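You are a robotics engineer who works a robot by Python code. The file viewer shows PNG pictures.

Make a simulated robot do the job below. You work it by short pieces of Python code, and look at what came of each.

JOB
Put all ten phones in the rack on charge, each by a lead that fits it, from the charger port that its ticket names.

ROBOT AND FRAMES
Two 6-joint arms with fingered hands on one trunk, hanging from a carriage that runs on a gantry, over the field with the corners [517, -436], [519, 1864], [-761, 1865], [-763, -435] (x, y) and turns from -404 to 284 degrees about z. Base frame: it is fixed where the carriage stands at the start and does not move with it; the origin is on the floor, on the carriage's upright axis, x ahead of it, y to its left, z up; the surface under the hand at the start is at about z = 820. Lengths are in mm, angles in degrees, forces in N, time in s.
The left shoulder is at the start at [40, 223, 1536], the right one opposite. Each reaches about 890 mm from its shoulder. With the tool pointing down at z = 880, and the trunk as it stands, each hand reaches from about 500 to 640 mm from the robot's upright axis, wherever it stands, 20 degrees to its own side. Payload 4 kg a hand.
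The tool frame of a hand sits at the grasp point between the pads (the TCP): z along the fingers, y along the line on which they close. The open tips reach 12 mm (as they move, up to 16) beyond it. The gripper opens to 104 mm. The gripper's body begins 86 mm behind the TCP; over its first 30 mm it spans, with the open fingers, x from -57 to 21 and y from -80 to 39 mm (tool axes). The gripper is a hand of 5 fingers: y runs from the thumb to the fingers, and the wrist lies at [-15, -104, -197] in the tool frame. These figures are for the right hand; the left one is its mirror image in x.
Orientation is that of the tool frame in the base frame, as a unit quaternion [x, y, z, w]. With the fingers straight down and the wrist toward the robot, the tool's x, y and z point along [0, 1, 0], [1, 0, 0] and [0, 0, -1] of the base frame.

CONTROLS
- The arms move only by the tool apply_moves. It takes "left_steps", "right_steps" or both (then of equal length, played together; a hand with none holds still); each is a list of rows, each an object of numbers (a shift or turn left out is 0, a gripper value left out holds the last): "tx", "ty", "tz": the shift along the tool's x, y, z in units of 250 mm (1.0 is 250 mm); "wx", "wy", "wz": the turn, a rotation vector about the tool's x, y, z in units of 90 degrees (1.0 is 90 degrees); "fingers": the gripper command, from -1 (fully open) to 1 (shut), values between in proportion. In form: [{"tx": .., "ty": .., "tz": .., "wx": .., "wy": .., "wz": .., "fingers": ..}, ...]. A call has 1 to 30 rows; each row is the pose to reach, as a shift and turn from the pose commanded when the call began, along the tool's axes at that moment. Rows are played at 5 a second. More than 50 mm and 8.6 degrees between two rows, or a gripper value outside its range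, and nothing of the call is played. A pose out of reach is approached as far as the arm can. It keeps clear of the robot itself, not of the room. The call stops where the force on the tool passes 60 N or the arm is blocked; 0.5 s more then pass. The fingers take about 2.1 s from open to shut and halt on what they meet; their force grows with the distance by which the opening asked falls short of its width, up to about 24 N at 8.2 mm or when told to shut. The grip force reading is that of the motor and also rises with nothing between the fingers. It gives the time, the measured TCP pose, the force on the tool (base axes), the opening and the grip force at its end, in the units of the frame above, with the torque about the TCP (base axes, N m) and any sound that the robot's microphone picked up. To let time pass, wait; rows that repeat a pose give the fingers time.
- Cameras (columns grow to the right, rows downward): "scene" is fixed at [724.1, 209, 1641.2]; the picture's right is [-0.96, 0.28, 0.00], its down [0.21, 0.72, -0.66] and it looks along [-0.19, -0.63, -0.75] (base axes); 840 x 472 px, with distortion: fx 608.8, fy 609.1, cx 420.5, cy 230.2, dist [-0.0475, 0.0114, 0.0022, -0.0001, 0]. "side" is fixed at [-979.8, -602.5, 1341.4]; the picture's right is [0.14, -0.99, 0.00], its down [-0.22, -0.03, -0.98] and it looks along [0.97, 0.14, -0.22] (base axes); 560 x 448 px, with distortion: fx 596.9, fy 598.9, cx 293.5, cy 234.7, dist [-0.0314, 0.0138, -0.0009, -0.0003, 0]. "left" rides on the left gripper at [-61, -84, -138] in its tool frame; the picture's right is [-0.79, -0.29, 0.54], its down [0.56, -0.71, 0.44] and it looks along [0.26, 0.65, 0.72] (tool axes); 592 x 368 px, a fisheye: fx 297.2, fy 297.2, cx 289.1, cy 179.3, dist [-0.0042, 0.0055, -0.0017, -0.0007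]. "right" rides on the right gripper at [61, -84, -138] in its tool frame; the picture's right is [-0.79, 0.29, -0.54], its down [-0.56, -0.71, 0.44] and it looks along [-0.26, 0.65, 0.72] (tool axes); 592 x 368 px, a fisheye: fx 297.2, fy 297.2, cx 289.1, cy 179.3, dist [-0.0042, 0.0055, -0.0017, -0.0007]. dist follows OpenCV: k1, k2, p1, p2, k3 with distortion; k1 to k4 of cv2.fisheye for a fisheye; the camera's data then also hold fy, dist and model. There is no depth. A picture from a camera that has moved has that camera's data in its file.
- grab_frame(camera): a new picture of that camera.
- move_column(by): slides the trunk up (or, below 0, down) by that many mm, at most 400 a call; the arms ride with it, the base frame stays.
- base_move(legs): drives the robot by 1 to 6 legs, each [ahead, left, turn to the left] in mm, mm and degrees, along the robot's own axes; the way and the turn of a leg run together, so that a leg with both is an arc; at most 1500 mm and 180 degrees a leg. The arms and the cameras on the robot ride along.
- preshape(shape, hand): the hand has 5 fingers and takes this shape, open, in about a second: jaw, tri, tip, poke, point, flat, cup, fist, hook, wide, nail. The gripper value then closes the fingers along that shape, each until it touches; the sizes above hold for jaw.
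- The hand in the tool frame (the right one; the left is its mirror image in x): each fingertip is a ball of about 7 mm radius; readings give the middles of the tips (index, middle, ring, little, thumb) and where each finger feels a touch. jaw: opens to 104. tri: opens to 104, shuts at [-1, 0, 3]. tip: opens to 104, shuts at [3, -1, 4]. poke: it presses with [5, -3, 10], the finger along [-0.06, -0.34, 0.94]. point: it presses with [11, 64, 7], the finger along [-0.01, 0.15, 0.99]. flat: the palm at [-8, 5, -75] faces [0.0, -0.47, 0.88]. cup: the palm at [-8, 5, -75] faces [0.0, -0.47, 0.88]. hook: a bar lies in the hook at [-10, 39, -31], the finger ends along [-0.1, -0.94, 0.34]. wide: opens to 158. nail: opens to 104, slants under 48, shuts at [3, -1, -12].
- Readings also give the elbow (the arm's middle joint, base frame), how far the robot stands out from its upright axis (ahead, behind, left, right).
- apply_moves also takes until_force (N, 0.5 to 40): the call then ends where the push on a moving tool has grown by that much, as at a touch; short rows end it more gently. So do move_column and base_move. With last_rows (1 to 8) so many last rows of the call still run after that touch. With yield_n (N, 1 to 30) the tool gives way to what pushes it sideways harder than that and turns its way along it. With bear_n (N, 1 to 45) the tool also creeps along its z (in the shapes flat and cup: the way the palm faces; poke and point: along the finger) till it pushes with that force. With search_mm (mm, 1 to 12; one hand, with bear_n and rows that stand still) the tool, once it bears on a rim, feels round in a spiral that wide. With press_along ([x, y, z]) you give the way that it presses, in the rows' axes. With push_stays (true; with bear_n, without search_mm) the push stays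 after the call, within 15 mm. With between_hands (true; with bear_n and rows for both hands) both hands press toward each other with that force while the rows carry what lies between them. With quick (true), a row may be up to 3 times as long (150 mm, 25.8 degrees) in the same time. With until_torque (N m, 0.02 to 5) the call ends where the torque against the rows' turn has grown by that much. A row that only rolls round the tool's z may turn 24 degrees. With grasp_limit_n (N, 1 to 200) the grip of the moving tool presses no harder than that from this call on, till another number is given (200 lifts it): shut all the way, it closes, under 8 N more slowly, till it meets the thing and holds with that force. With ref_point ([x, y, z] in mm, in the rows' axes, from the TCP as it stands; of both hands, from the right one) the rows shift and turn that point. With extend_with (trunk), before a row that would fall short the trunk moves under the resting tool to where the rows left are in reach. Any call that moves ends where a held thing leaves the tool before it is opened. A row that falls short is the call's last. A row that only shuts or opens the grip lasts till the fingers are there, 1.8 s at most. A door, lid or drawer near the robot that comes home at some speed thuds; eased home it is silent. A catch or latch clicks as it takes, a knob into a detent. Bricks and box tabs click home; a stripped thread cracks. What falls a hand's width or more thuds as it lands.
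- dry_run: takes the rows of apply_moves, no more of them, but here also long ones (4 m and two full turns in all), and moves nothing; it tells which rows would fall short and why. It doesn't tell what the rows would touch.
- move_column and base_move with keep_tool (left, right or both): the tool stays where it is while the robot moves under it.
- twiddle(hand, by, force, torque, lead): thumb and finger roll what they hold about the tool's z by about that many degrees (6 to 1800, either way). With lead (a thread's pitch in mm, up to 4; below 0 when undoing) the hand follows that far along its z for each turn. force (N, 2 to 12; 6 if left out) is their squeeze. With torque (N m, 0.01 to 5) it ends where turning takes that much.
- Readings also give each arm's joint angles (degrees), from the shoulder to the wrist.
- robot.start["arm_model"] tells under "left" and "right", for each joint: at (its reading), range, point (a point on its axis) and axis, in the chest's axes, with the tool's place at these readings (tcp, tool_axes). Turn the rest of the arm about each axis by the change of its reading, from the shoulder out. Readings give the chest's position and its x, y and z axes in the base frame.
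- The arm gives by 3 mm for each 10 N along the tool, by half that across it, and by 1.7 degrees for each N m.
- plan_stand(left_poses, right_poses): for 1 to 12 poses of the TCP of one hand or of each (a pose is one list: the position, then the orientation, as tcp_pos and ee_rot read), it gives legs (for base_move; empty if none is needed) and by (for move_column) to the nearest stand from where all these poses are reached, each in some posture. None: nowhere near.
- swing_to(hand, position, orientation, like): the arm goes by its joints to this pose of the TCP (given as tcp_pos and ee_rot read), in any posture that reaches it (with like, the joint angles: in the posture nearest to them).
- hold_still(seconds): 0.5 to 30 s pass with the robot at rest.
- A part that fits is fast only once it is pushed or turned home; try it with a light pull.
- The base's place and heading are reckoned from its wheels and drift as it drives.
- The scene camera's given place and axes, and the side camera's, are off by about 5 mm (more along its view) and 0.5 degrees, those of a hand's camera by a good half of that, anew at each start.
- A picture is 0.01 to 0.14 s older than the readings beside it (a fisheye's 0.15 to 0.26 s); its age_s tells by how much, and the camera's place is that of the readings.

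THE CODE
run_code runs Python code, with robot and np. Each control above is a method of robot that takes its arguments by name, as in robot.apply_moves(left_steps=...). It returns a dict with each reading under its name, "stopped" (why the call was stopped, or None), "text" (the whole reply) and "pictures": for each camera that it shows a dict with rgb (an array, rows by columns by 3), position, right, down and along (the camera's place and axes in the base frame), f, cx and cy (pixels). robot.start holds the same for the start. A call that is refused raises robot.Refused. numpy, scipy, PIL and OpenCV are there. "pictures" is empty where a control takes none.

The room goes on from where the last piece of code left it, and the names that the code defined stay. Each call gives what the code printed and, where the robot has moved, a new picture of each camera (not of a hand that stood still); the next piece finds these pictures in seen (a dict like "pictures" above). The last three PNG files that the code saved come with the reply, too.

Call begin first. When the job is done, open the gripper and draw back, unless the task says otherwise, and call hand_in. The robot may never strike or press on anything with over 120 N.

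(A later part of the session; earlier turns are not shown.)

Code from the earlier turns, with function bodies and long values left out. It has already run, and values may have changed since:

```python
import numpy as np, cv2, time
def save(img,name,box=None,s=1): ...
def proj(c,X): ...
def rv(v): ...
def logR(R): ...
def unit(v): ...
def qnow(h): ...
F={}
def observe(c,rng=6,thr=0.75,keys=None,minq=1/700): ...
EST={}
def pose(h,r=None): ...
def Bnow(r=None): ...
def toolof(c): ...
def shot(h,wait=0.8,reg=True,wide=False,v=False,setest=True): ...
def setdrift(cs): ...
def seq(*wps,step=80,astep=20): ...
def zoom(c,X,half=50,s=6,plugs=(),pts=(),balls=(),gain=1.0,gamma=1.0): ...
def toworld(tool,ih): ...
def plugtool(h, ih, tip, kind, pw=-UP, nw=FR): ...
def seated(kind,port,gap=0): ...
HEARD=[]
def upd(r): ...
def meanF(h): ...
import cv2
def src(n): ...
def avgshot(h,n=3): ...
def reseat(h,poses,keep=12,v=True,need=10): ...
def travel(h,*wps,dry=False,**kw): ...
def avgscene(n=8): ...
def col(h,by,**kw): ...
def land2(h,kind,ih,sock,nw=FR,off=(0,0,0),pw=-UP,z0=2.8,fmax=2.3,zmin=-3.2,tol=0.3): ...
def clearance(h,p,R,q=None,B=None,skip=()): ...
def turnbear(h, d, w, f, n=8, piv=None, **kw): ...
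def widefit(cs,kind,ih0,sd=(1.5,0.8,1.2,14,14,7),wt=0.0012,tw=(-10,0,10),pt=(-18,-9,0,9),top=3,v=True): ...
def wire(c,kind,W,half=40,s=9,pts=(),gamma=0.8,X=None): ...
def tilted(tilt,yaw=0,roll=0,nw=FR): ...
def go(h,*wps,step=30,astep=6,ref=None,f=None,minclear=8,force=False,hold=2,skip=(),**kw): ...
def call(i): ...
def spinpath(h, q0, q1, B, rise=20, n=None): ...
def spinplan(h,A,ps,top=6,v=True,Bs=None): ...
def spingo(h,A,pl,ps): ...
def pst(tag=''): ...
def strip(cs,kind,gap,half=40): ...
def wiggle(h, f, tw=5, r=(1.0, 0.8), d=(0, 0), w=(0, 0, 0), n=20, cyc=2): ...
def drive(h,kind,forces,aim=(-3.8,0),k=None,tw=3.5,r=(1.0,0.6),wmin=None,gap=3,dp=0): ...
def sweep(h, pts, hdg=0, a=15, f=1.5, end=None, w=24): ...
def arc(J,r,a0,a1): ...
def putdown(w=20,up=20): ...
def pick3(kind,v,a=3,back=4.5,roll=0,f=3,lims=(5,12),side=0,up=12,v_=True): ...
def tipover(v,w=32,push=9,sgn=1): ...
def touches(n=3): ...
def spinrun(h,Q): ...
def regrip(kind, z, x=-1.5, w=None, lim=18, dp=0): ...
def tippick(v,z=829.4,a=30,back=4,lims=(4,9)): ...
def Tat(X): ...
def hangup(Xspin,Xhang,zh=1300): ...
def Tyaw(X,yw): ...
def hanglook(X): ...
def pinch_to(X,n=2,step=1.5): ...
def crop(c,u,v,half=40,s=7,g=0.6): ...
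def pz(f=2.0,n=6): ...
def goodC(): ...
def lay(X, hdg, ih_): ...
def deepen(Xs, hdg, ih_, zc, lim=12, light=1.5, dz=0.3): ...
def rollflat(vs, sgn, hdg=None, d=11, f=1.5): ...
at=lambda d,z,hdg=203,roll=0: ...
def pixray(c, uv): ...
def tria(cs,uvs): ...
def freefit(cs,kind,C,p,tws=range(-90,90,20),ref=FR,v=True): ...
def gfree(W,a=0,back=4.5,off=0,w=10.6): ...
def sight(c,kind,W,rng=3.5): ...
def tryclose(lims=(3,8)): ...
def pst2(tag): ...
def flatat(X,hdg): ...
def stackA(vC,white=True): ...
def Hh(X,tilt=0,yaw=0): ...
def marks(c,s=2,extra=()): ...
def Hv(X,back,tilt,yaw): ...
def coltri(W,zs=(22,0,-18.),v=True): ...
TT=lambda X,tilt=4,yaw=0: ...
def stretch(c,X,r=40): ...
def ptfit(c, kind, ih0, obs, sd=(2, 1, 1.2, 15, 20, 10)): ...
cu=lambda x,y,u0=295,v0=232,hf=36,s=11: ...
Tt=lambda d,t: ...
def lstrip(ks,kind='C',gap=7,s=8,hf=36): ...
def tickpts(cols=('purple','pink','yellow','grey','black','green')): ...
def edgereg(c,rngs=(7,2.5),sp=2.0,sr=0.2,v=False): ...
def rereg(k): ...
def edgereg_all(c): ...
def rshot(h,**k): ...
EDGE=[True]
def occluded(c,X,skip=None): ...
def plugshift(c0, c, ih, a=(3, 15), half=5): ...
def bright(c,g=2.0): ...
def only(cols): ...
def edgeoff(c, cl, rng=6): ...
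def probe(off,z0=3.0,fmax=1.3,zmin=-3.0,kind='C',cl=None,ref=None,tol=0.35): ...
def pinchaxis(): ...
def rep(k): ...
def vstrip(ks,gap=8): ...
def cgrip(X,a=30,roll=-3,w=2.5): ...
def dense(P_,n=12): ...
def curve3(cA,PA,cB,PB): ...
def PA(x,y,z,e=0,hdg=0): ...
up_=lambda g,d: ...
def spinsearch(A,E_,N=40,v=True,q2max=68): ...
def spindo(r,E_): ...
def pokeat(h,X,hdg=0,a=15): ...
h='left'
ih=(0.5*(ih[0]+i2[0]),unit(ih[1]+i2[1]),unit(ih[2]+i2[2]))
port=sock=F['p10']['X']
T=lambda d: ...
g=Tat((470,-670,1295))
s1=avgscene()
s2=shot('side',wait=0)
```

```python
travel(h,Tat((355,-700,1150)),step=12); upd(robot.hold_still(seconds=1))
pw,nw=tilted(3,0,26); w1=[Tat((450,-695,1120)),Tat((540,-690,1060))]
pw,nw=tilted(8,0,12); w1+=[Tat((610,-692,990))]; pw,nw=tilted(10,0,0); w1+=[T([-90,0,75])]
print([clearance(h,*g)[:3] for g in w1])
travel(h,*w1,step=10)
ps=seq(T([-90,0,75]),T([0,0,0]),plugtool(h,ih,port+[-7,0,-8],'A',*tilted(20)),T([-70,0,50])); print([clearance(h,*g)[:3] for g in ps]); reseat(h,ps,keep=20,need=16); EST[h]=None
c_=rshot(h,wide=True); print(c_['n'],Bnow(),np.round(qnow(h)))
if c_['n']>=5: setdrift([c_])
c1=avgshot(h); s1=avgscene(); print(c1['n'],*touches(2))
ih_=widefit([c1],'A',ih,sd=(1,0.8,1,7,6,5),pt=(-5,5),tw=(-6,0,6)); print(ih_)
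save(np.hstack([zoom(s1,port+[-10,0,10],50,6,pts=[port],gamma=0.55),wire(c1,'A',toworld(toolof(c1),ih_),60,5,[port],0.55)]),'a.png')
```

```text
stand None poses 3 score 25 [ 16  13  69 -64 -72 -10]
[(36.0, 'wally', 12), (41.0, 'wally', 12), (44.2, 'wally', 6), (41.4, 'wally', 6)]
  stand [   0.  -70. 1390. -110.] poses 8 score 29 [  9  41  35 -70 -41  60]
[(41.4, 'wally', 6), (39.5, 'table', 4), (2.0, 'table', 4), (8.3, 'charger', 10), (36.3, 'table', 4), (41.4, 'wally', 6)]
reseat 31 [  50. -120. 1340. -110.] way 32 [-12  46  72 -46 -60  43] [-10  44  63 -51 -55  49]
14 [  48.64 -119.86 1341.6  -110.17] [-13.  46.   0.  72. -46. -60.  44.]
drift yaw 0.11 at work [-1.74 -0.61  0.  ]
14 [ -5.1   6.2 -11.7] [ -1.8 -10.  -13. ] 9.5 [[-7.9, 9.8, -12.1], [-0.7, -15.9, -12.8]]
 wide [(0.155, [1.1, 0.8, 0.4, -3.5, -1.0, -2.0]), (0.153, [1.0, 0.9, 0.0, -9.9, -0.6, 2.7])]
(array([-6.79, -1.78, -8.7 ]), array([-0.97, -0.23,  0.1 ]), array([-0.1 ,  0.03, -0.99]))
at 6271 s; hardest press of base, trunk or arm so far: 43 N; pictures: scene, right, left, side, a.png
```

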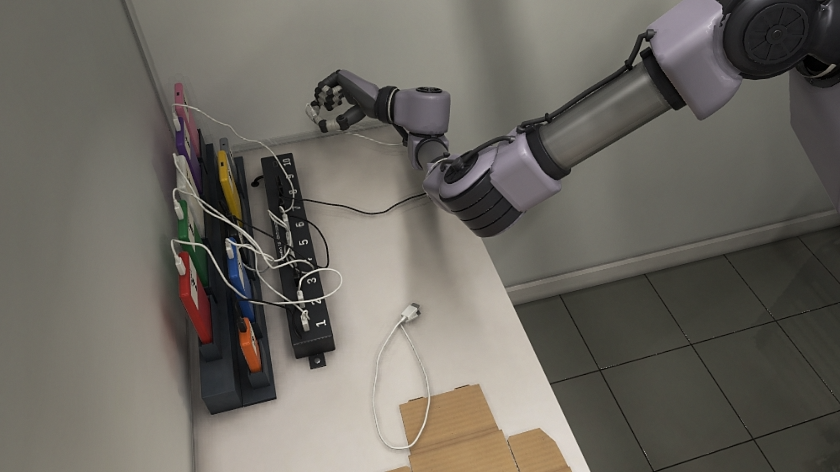

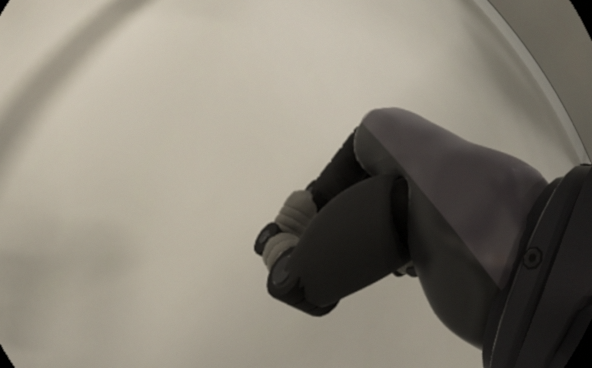

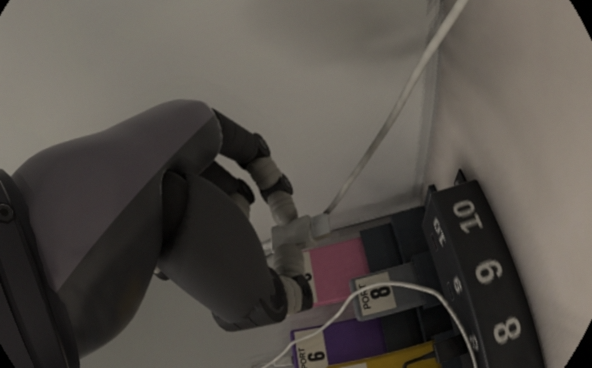

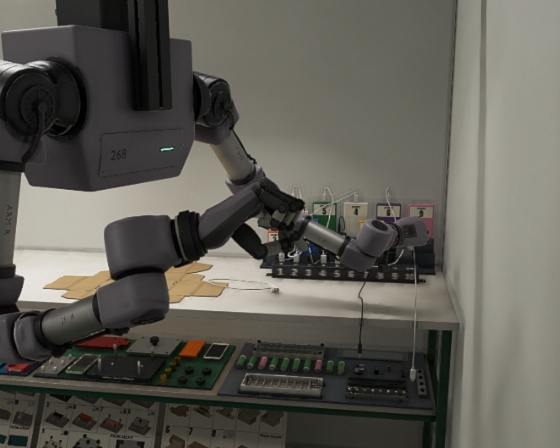

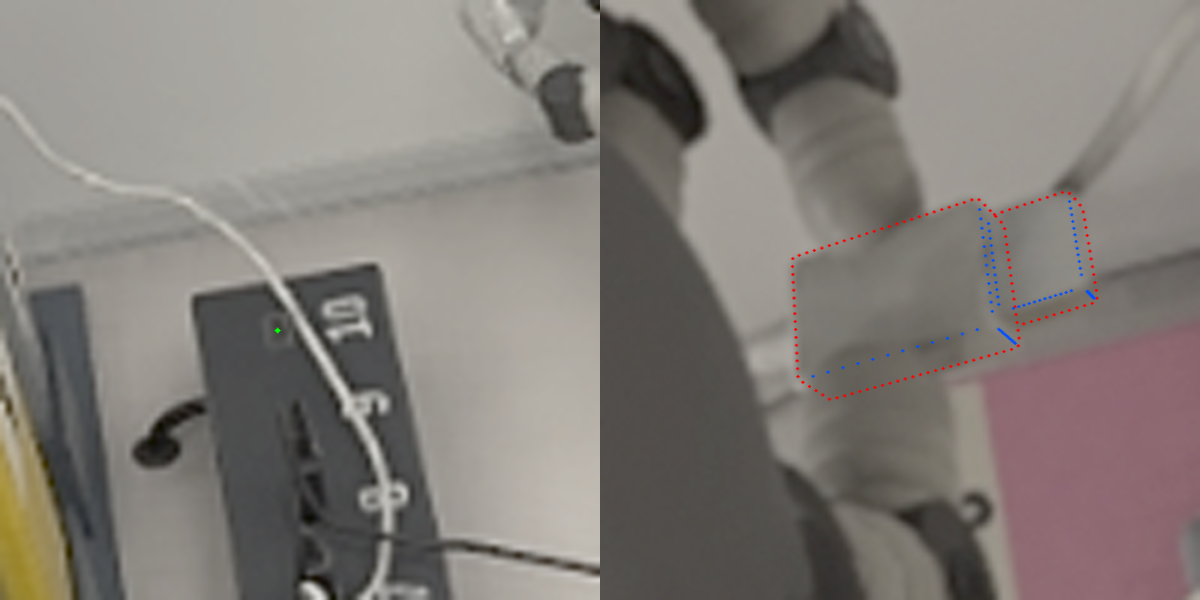

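```python
ih=ih_; pw,nw=tilted(10)
go(h,T([-45,-3,24]),step=12,minclear=-8); c0=rshot(h); r=go(h,T([0,0,14]),step=5,minclear=-8,until_force=3); c1=avgshot(h,5); s1=avgscene(); print(r['stopped'],c1['n'],meanF(h),*touches(2))
ih_=widefit([c1],'A',ih,sd=(1,0.8,1,5,5,5),pt=(-4,4),tw=(-6,0,6)); print(ih_)
save(np.hstack([zoom(s1,port+[0,0,20],50,6,pts=[port],gamma=0.7),wire(c1,'A',toworld(toolof(c1),ih_),60,5,[port],0.55,X=port+[0,0,20])]),'a.png')
```

```text
None 3 [ 0.02  0.08 -0.28] [ -4.8   5.9 -11.1] [ -0.2  -9.  -11.9] 8.7 [[-7.2, 10.1, -11.4], [1.4, -14.4, -13.6]]
 wide [(0.188, [-0.9, 1.1, 0.2, 5.5, 1.2, -5.0]), (0.183, [-0.8, 0.2, 0.4, 3.6, 0.8, -3.7])]
(array([-6.08, -0.86, -8.8 ]), array([-0.94, -0.32,  0.11]), array([-0.1 , -0.07, -0.99]))
at 6278 s; hardest press of base, trunk or arm so far: 43 N; pictures: scene, left, side, a.png
```

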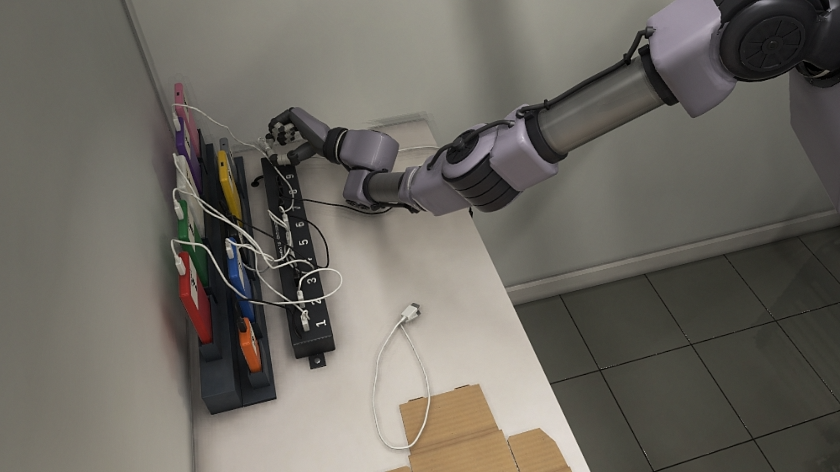

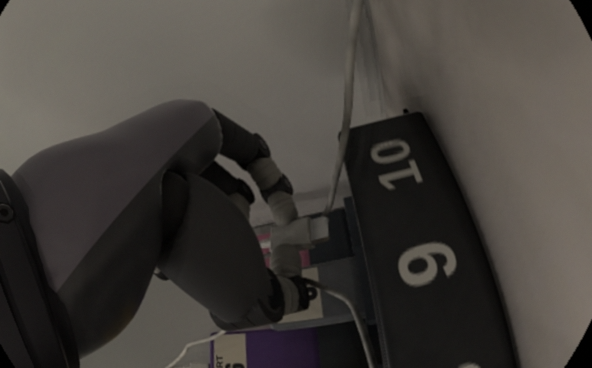

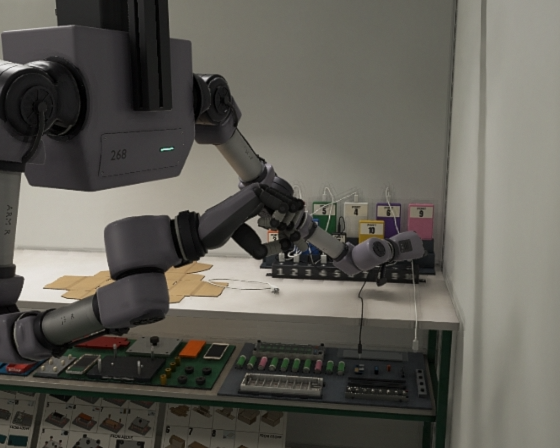

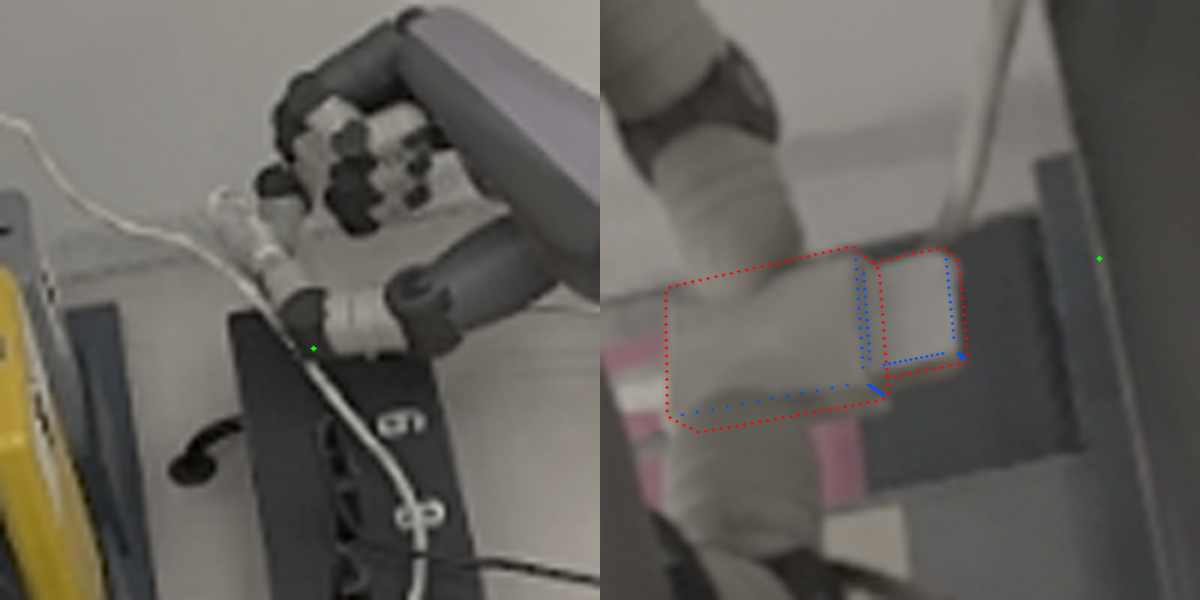

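```python
n_=np.array([ih_[2][0],-0.03,ih_[2][2]]); ih=(ih_[0],ih_[1],unit(n_-ih_[1]*(ih_[1]@n_))); EDGE[0]=False; print(c1.get('used') if 'used' in c1 else list(c1.keys()))
print([clearance(h,*T(d))[:3] for d in ([0,0,0],[0,0,-3])]); ks=[]; n0=len(HEARD)
go(h,T([0,0,8]),step=3,astep=3,minclear=-8)
c,e,d,tot=land2(h,'A',ih,port,nw,pw=pw,off=(0.3,0,0),z0=2.8,zmin=-4,fmax=2.0,tol=0.35); k=pst('landed'); ks.append(k)
save(np.hstack([wire(k,'A',seated('A',port,7.7)[1:],45,7,[port],0.55),wire(k,'A',toworld(toolof(k),ih),45,7,[port],0.55)]),'a.png')
```

```text
['position', 'right', 'down', 'along', 'f', 'cx', 'cy', 'fy', 'dist', 'model', 'age_s', 'rgb', 'hand', 'raw', 'tp', 'tR', 'cal', 'n', 'tips', 'ft']
[(-6.4, 'table', 4), (-9.4, 'table', 4)]
 land [0.3 0. ] 3 [([0.8, -0.1, 0.1], [0.3, 0.1, 0.4]), ([1.1, -0.3, -0.6], [0.6, 0.0, 1.6]), ([1.5, -0.8, -1.1], [0.5, -0.1, 1.8]), ([1.0, -1.2, -1.9], [0.8, -0.6, 4.0])] d -0.8
landed pinch [ 2.3  1.4 22.5] F [ 0.4 -0.7  3.5] yaw -2.4 roll 3.6 pitch 17 w 8.1 n 5
at 6291 s; hardest press of base, trunk or arm so far: 43 N; pictures: scene, right, left, side, a.png
```

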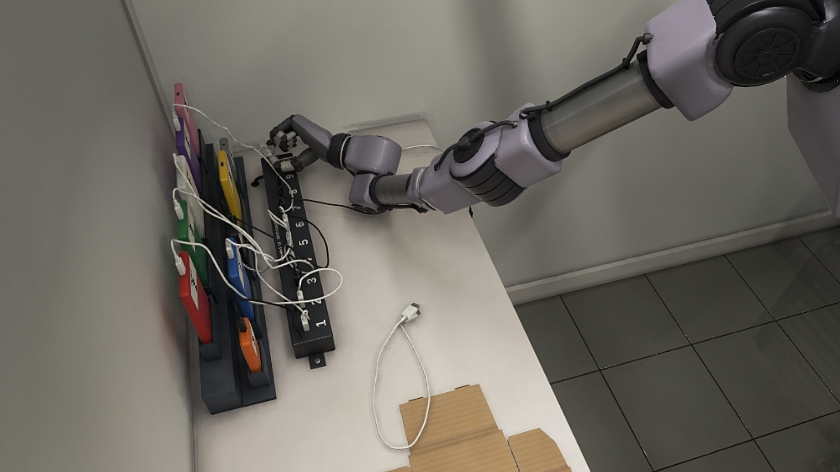

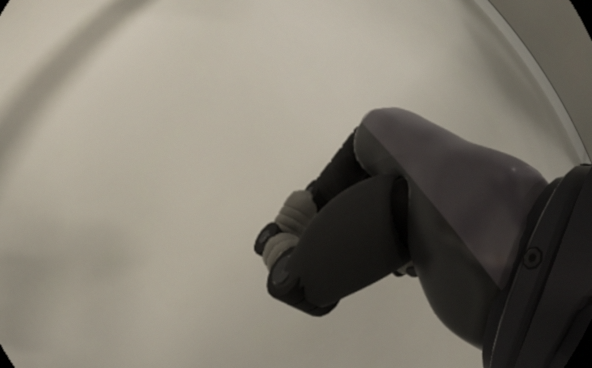

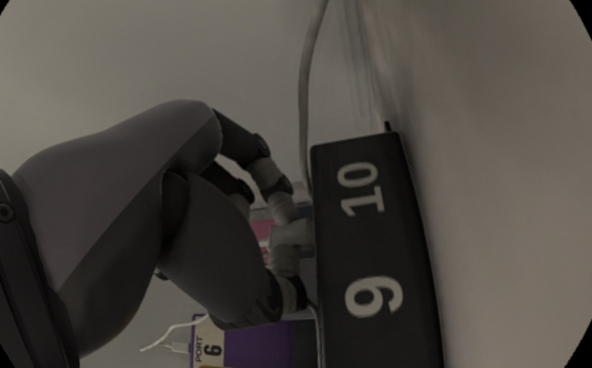

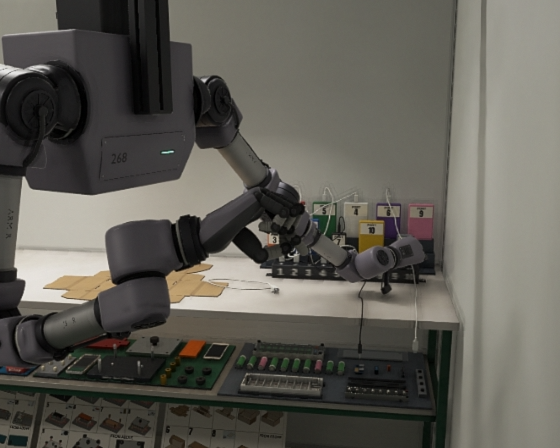

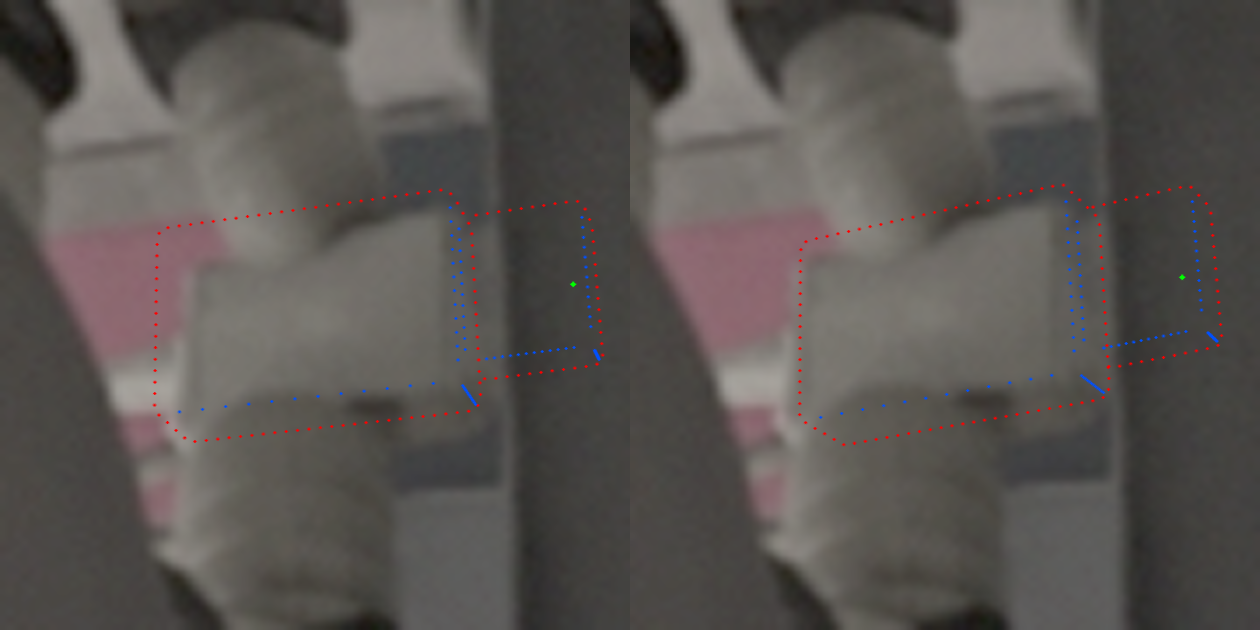

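```python
turnbear(h,(-1.5,0),(0,10,0),2.5,n=12); k=pst('pitched'); col(h,10); k1=avgshot(h,5); print(k1['n'],meanF(h),*touches(2))
Q=rv([0,0,0]); best=None
ih_=widefit([k1],'A',ih,sd=(1.5,1,1,6,12,6),pt=(0,8,14),tw=(-6,0,6)); print(ih_); W=toworld(toolof(k1),ih_); print(np.round(W[0]-port,1),np.round(W[1],2),np.round(W[2],2))
save(np.hstack([wire(k,'A',seated('A',port,7.7)[1:],45,7,[port],0.55),wire(k1,'A',W,45,7,[port],0.55)]),'a.png')
```

```text
pitched pinch [ 1.5  1.6 22.6] F [ 2.2 -0.6  2.1] yaw -1.8 roll 4.0 pitch 26 w 7.4 n 5
5 [-0.2  -0.11 -0.09] [ -5.2   5.9 -11.1] [  0.2  -9.1 -12.2] 7.6 [[-7.2, 10.1, -11.4], [1.0, -14.5, -13.2]]
 wide [(0.196, [-1.1, -0.2, -0.9, 3.1, 9.1, 1.8]), (0.195, [-1.0, -0.8, -0.6, 2.0, 4.6, 1.2]), (0.183, [-1.4, 1.5, -0.1, -3.4, 11.2, -2.2])]
(array([-4.83, -0.53, -7.56]), array([-0.92, -0.27,  0.27]), array([-0.24, -0.13, -0.96]))
[ 3.2  0.1 28.1] [-0.19 -0.04 -0.98] [-0.98  0.05  0.18]
at 6297 s; hardest press of base, trunk or arm so far: 43 N; pictures: scene, right, left, side, a.png
```

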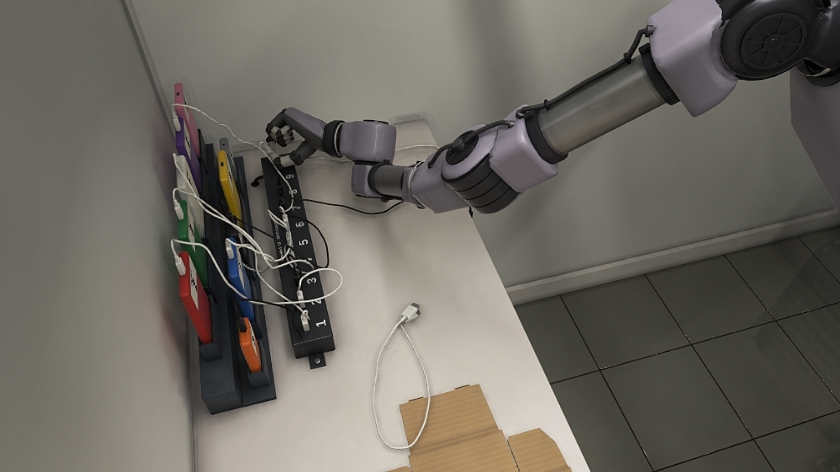

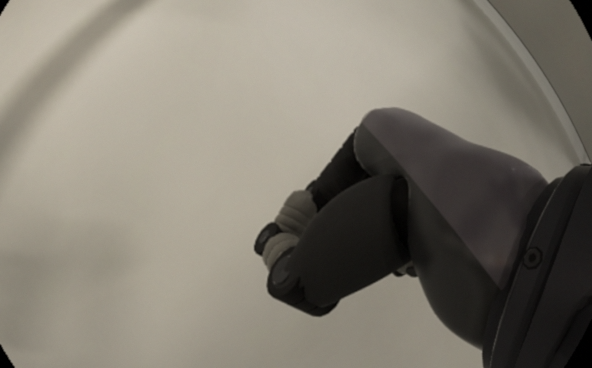

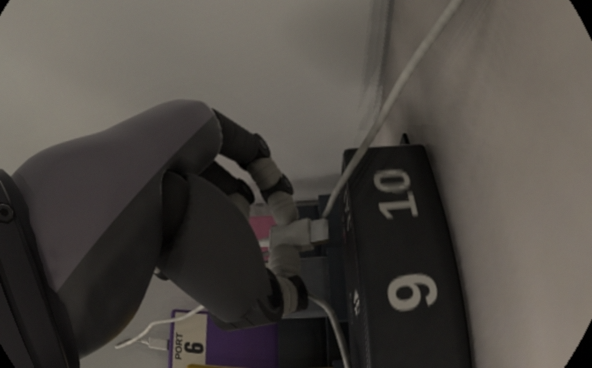

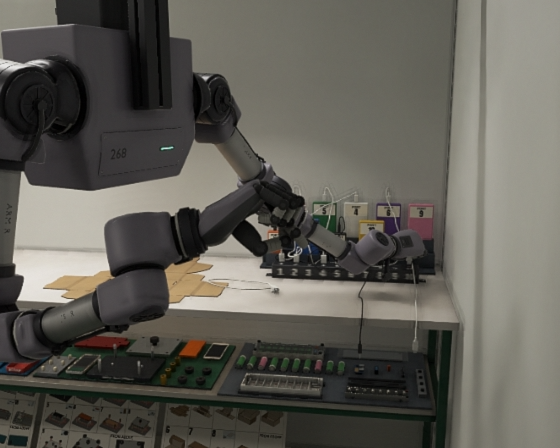

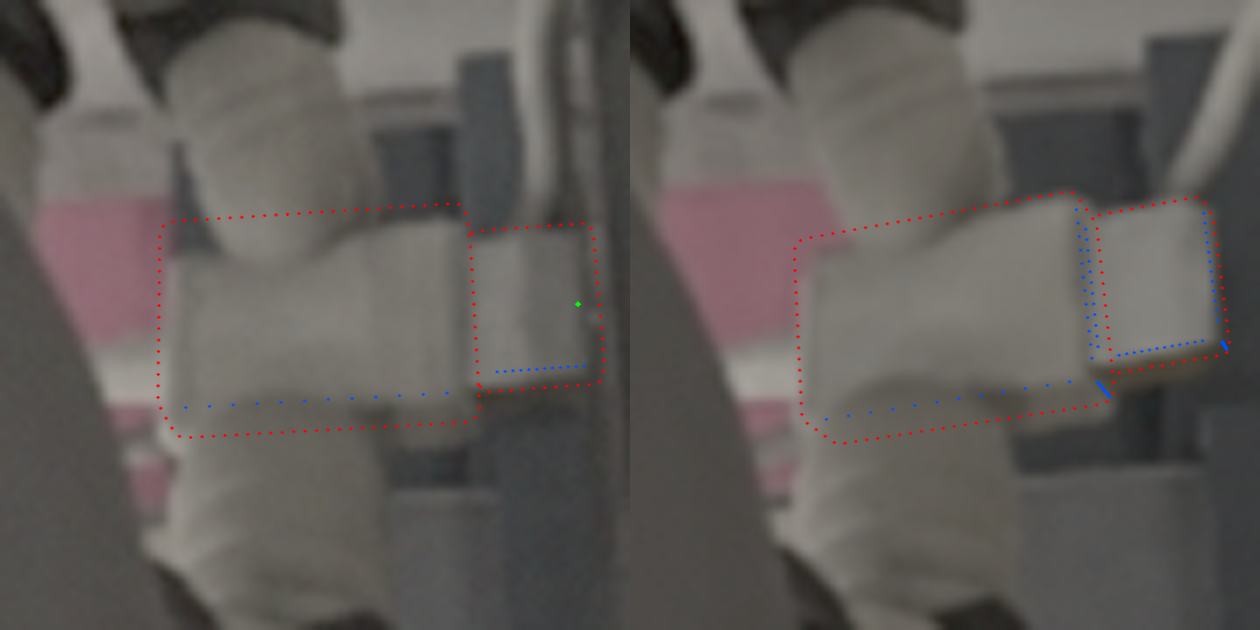

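```python
pT,RT=toolof(k1); n_=RT.T@np.array([-0.98,-0.02,0.18]); ih=(ih_[0]+RT.T@np.array([0,0.6,0]),ih_[1],unit(n_-ih_[1]*(ih_[1]@n_))); pw,nw=tilted(9,0,0); print(ih,np.round(logR(T([0,0,0])[1]@pose(h)[1].T),1),[clearance(h,*T(d))[:3] for d in ([0,0,0],[0,0,-3])])
go(h,T([0,0,7]),step=3,astep=3,minclear=-8)
c,e,d,tot=land2(h,'A',ih,port,nw,pw=pw,off=(0.2,0,0),z0=2.8,zmin=-4,fmax=2.0,tol=0.35); k=pst('landed'); k2=avgshot(h,4)
save(np.hstack([wire(k2,'A',seated('A',port,7.7)[1:],45,7,[port],0.55),wire(k2,'A',toworld(toolof(k2),ih),45,7,[port],0.55)]),'a.png')
```

```text
(array([-4.64, -1.1 , -7.56]), array([-0.92, -0.27,  0.27]), array([-0.26, -0.07, -0.96])) [ 1.9 -1.8 -1.5] [(13.2, 'charger', 9), (10.2, 'charger', 9)]
 land [0.2 0. ] 5 [([0.3, -0.4, 0.4], [-0.3, -0.3, -0.0]), ([-0.1, -0.3, -0.3], [0.2, 0.1, 1.2]), ([0.3, -0.6, -0.6], [0.4, 0.3, 3.2])] d -0.1
landed pinch [ 0.3  0.5 23.7] F [0.2 0.4 3. ] yaw -0.1 roll 7.4 pitch 25 w 7.6 n 3
at 6310 s; hardest press of base, trunk or arm so far: 43 N; pictures: scene, right, left, side, a.png
```

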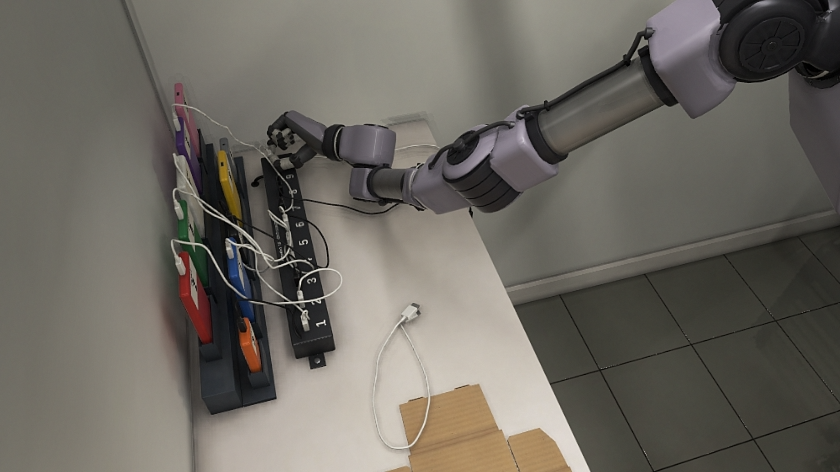

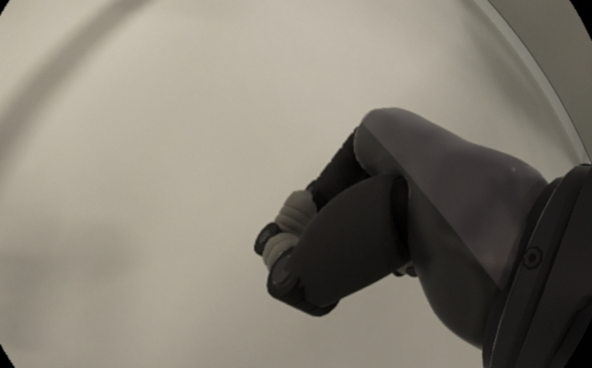

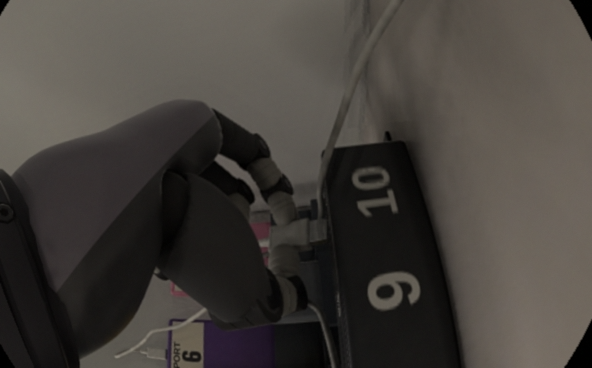

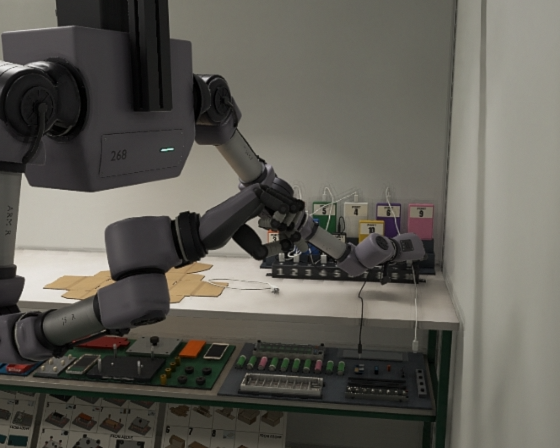

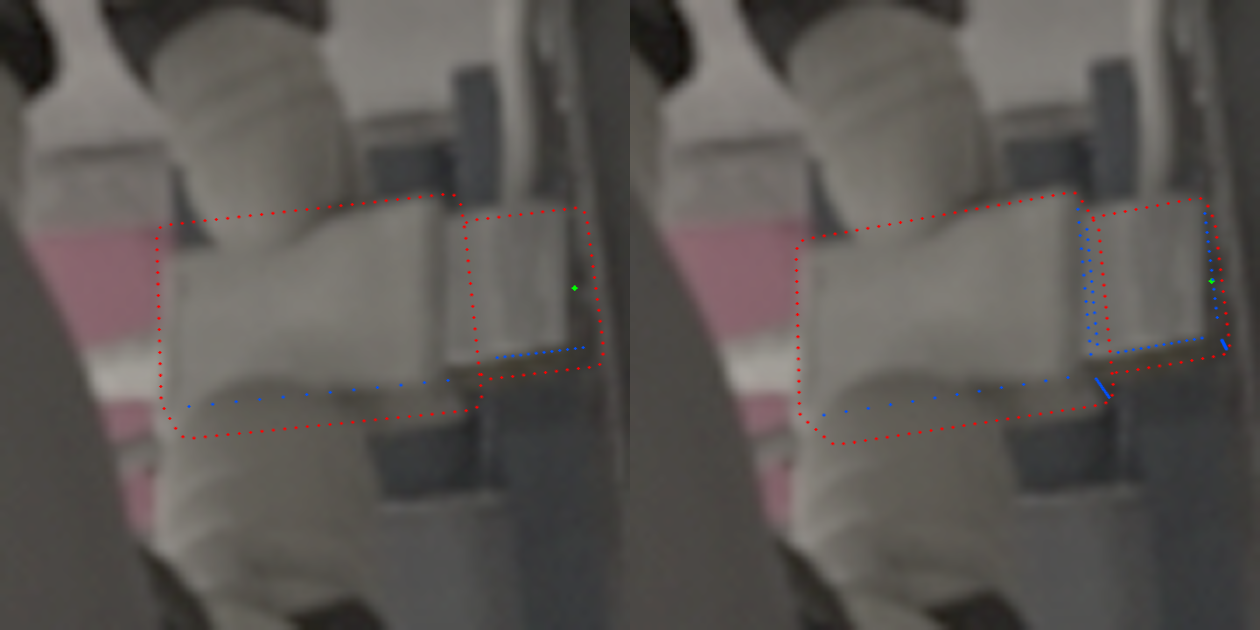

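```python
col(h,-tot); k1=rshot(h); pT,RT=toolof(k1)
tip0=ih[0]+20.7*ih[1]; Q=rv(RT.T@np.array([-4.0,0,0])); p_=Q@ih[1]; ih=(tip0-20.7*p_+RT.T@np.array([0,0.2,0.5]),p_,Q@ih[2]); print(ih)
ray=unit((port-k1['position'])*[1,1,0]); print(ray); ks=[]
go(h,T([0,0,5]),step=3,astep=3,minclear=-8)
for s in (1.7,-1.7,3.2):
    c,e,d,tot=land2(h,'A',ih,port,nw,pw=pw,off=ray*s,z0=2.8,zmin=-4,fmax=1.8,tol=0.35); k=pst('landed'); ks.append(avgshot(h,3))
    if d<-0.9: break
    col(h,-tot)
print('down' if d<-0.9 else 'lifted')
save(np.hstack([wire(k,'A',seated('A',port,7.7)[1:],45,6,[port],0.55) for k in ks]),'a.png')
```

```text
(array([-3.79, -2.54, -7.77]), array([-0.94, -0.21,  0.27]), array([-0.26, -0.08, -0.96]))
[ 0.92 -0.4  -0.  ]
 land [ 1.6 -0.7] 2 [([1.6, -2.1, -0.5], [0.2, -0.4, 1.0]), ([1.4, -2.4, -0.9], [0.8, -0.8, 2.5])] d -0.8
landed pinch [ 1.1 -2.6 22.6] F [ 0.6 -0.4  2.9] yaw -1.1 roll 9.2 pitch 25 w 7.6 n 0
 land [-1.6  0.7] 7 [([-0.5, 0.5, 0.3], [0.4, 0.4, 1.8]), ([-0.9, 0.4, 0.1], [0.6, 0.5, 3.4])] d 0.7
landed pinch [-0.6 -0.2 23.6] F [0.6 0.3 2.6] yaw 2.3 roll 9.7 pitch 24 w 7.6 n 2
 land [ 2.9 -1.3] 14 [([4.5, -1.0, 0.7], [0.3, 0.1, 0.0]), ([4.5, 0.2, -0.5], [0.3, 0.2, -0.1]), ([3.4, -0.8, -0.6], [0.1, -0.1, 1.4]), ([3.7, -1.1, -1.1], [0.0, 0.1, 2.0])] d -1.5
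landed pinch [ 3.6 -1.5 22.5] F [ 0.2 -0.2  2.2] yaw 0.1 roll 10.0 pitch 24 w 7.6 n 0
down
at 6366 s; hardest press of base, trunk or arm so far: 43 N; pictures: scene, left, side, a.png
```

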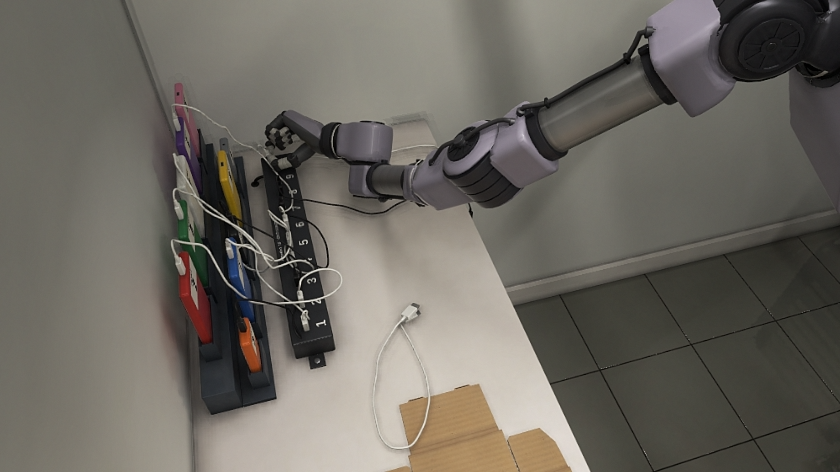

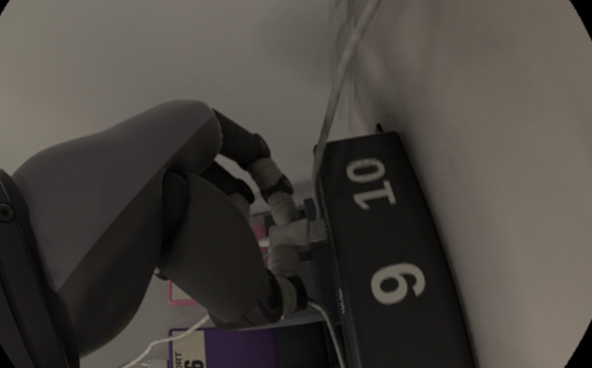

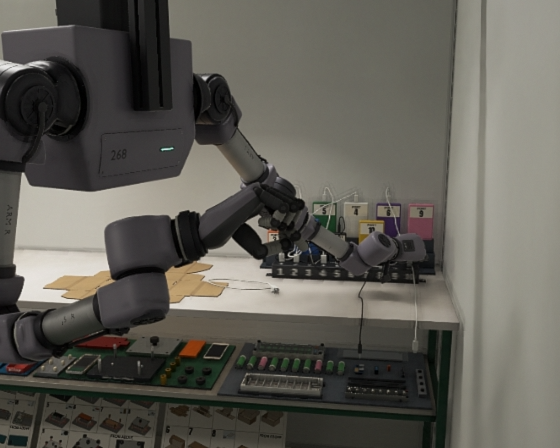

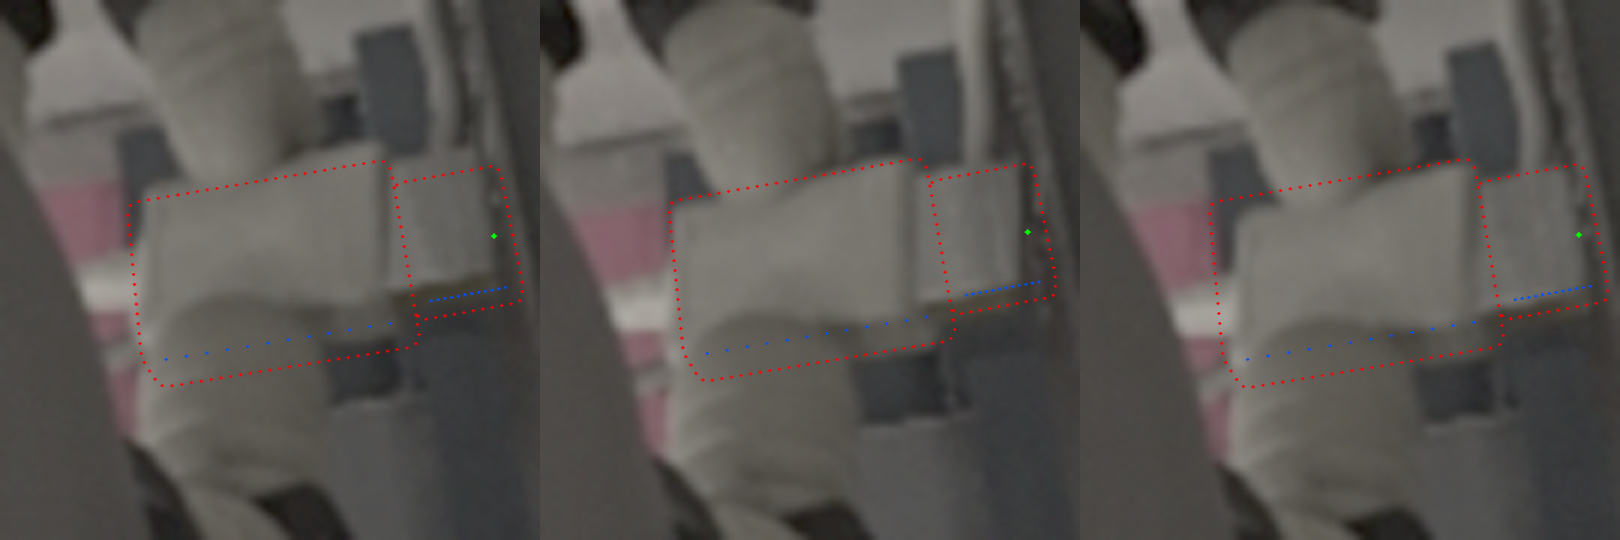

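```python
for n in ['rshot','avgshot','shot','marks']:
    print(src(n)); print('----')
import re
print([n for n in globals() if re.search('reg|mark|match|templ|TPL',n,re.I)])
```

```text
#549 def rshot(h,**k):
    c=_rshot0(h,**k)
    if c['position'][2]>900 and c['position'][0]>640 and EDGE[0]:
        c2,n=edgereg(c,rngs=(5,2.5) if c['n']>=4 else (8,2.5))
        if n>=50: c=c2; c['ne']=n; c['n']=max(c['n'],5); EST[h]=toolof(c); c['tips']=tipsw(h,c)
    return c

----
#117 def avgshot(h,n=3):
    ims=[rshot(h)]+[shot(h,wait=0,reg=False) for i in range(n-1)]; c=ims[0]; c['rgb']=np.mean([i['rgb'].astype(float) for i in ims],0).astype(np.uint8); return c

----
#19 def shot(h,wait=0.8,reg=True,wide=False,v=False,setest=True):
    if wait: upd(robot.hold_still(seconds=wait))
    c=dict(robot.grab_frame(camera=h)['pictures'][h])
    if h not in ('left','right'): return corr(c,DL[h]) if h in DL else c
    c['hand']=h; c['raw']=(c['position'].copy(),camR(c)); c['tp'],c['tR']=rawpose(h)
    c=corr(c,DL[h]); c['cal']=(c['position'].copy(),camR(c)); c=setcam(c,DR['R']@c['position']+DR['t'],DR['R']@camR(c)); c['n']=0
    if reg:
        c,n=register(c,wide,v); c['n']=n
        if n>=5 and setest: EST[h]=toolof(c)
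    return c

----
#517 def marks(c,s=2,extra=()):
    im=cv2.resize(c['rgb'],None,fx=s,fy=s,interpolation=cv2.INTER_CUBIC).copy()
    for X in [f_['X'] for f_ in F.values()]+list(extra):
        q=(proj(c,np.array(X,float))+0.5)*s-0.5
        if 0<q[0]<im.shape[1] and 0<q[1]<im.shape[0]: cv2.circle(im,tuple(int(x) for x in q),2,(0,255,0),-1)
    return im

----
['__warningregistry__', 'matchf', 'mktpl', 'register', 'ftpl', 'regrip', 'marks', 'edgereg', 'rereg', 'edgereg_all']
at 6366 s; hardest press of base, trunk or arm so far: 43 N; pictures: none, as the robot has not moved
```

```python
for n in ['_rshot0','register','matchf','mktpl','ftpl','rereg']:
    try: print(src(n)); print('----')
    except Exception as e: print(n,e)
import inspect
print(list(F.keys())); print({k:(v if k!='tpl' else 0) for k,v in F['p10'].items() if not isinstance(v,np.ndarray) or v.size<10})
```

```text
None
----
#80 def register(c,wide=False,v=False):
    c0=c; n=0; e=[9]
    for rng,thr in (((10,0.8),(3,0.8)) if wide else ((4,0.8),)):
        ob=[o for o in observe(c,rng,thr) if not(rng>5 and o[0][0] in '0123uv')]
        for it in range(6):
            if len(ob)<2 or (len(ob)==2 and min(o[2] for o in ob)<0.9): return c0,0
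            c1,e=pnp(c0,ob,*((8,0.6) if wide else (1.2,0.15)))
            bad=e>max(0.5,e.max()*0.6)
            if not bad.any(): break
            ob=[o for o,b_ in zip(ob,bad) if not b_]
        c=c1; n=len(ob)
    if v: print('reg n',n,'rms',round(float(np.sqrt(np.mean(e**2))),2),'shift',toolof(c)[0]-toolof(c0)[0],logR(camR(c)@camR(c0).T))
    return c,n

----
#17 def matchf(c,f,rng):
    big=rect(c,f['X'],f['e1'],f['e2'],f['hw']+rng,f['hh']+rng,4)
    du,dv,sc=ncc(big,f['tpl'],4)
    return proj(c,f['X']+du*f['e1']+dv*f['e2']),sc

----
#17 def mktpl(VV):
    for k,f in F.items():
        if k[0] in 'dt':
            vs=[c for c in VV if all(visible(c,f['X']+a_*f['hw']*f['e1']+b_*f['hh']*f['e2'],f['n']) for a_ in (-1,1) for b_ in (-1,1)) and not occluded(c,f['X'],k[2:])]
----
#38 def ftpl(i,k):
    t=F['d%d'%i]['tpl'].astype(np.float32); H,W=t.shape; M=np.array([[k,0,56-k*(W-1)/2],[0,k,52-k*(H-1)/2]]); return cv2.warpAffine(t,M,(113,105),borderMode=cv2.BORDER_REPLICATE)

----
#548 def rereg(k):
    c=setcam(k,DR['R']@k['cal'][0]+DR['t'],DR['R']@k['cal'][1]); c,n=edgereg(c,v=True); c['ne']=n; p,R=toolof(c); c['tips']=np.array([p+R@np.array(k['ft'][i]) for i in (0,4)]); print('  pinch',np.round(c['tips'].mean(0)-sock,1)); return c

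----
['d1', 'p1', 'd2', 'p2', 'd3', 'p3', 'd4', 'p4', 'd5', 'p5', 'd6', 'p6', 'd7', 'p7', 'd8', 'p8', 'd9', 'p9', 'd10', 'p10', 's_orange', 't_orange', 's_blue', 't_blue', 's_black', 't_black', 's_yellow', 't_yellow', 's_grey', 't_grey', 's_red', 't_red', 's_green', 't_green', 's_white', 't_white', 's_purple', 't_purple', 's_pink', 't_pink', 'f1', 'f2', 'f3', 'f4', 'f5', 'f6', 'f7', 'f8', 'f9', 'f10', '0_orange', '1_orange', '2_orange', '3_orange', 'u_orange', 'v_orange', 'w_orange', '0_blue', '1_blue', '2_blue', '3_blue', 'u_blue', 'v_blue', 'w_blue', '0_black', '1_black', '2_black', '3_black', 'u_black', 'v_black', 'w_black', '0_yellow', '1_yellow', '2_yellow', '3_yellow', 'u_yellow', 'v_yellow', 'w_yellow', '0_grey', '1_grey', '2_grey', '3_grey', 'u_grey', 'v_grey', 'w_grey', '0_red', '1_red', '2_red', '3_red', 'u_red', 'v_red', 'w_red', '0_green', '1_green', '2_green', '3_green', 'u_green', 'v_green', 'w_green', 'u_white', 'v_white', 'w_white', '0_purple', '1_purple', '2_purple', '3_purple', 'u_purple', 'v_purple', 'w_purple', '0_pink', '1_pink', '2_pink', '3_pink', 'u_pink', 'v_pink', 'w_pink']
{'X': array([ 740.22, -700.02,  861.72]), 'e1': array([ 0., -1.,  0.]), 'e2': array([-1.,  0.,  0.]), 'n': array([0., 0., 1.]), 'hw': 10, 'hh': 6}
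at 6366 s; hardest press of base, trunk or arm so far: 43 N; pictures: none, as the robot has not moved
```

```python
print(src('observe')); print(src('pnp')); print(src('visible'))
k=avgshot(h,6); print(k['n'])
for rng in (4,8):
    ob=observe(k,rng,0.3); print([(o[0],np.round(o[1]-proj(k,F[o[0]]['X']),1).tolist(),round(float(o[2]),2)) for o in ob])
im=marks(k,3); im=(255*(im/255.)**0.6).astype(np.uint8); save(im,'a.png')
```

```text
#17 def observe(c,rng=6,thr=0.75,keys=None,minq=1/700):
    out=[]
    for k,f in F.items():
        if keys is not None and k not in keys: continue
        if not visible(c,f['X'],f['n']) or quality(c,f)<minq or occluded(c,f['X'],k[2:]): continue
        uv,sc=matchf(c,f,rng)
        if sc>thr: out.append((k,uv,sc))
    return out

#19 def pnp(c,ob,sp=1.0,sr=0.12):
    X=np.array([F[k]['X'] for k,_,_ in ob]); U=np.array([u for _,u,_ in ob])
    fn=lambda x:np.concatenate([((proj(corr(c,x),X)-U)/0.1).ravel(),x/np.array([sp]*3+[sr]*3)])
    s=least_squares(fn,np.zeros(6),loss='soft_l1',f_scale=1.5)
    return corr(c,s.x),np.linalg.norm(proj(corr(c,s.x),X)-U,axis=1)

#14 def visible(c,X,n=None,mincos=0.25):
    uv=proj(c,X); H,W=c['rgb'].shape[:2]
    d=np.array(X)-c['position']
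    if d@c['along']<20 or not(10<uv[0]<W-10 and 10<uv[1]<H-10): return False
    if c.get('hand') and (handmask(c['hand'],uv) or np.hypot(uv[0]-296,uv[1]-184)>305): return False
    if n is not None and -(d@n)/np.linalg.norm(d)<mincos: return False
    return True

0
[('f9', [-1.3, -3.0], 0.95), ('f10', [-2.2, -2.7], 0.74)]
[('f9', [-1.3, -3.0], 0.95), ('f10', [-2.2, -2.7], 0.74)]
at 6367 s; hardest press of base, trunk or arm so far: 43 N; pictures: scene, side, a.png
```

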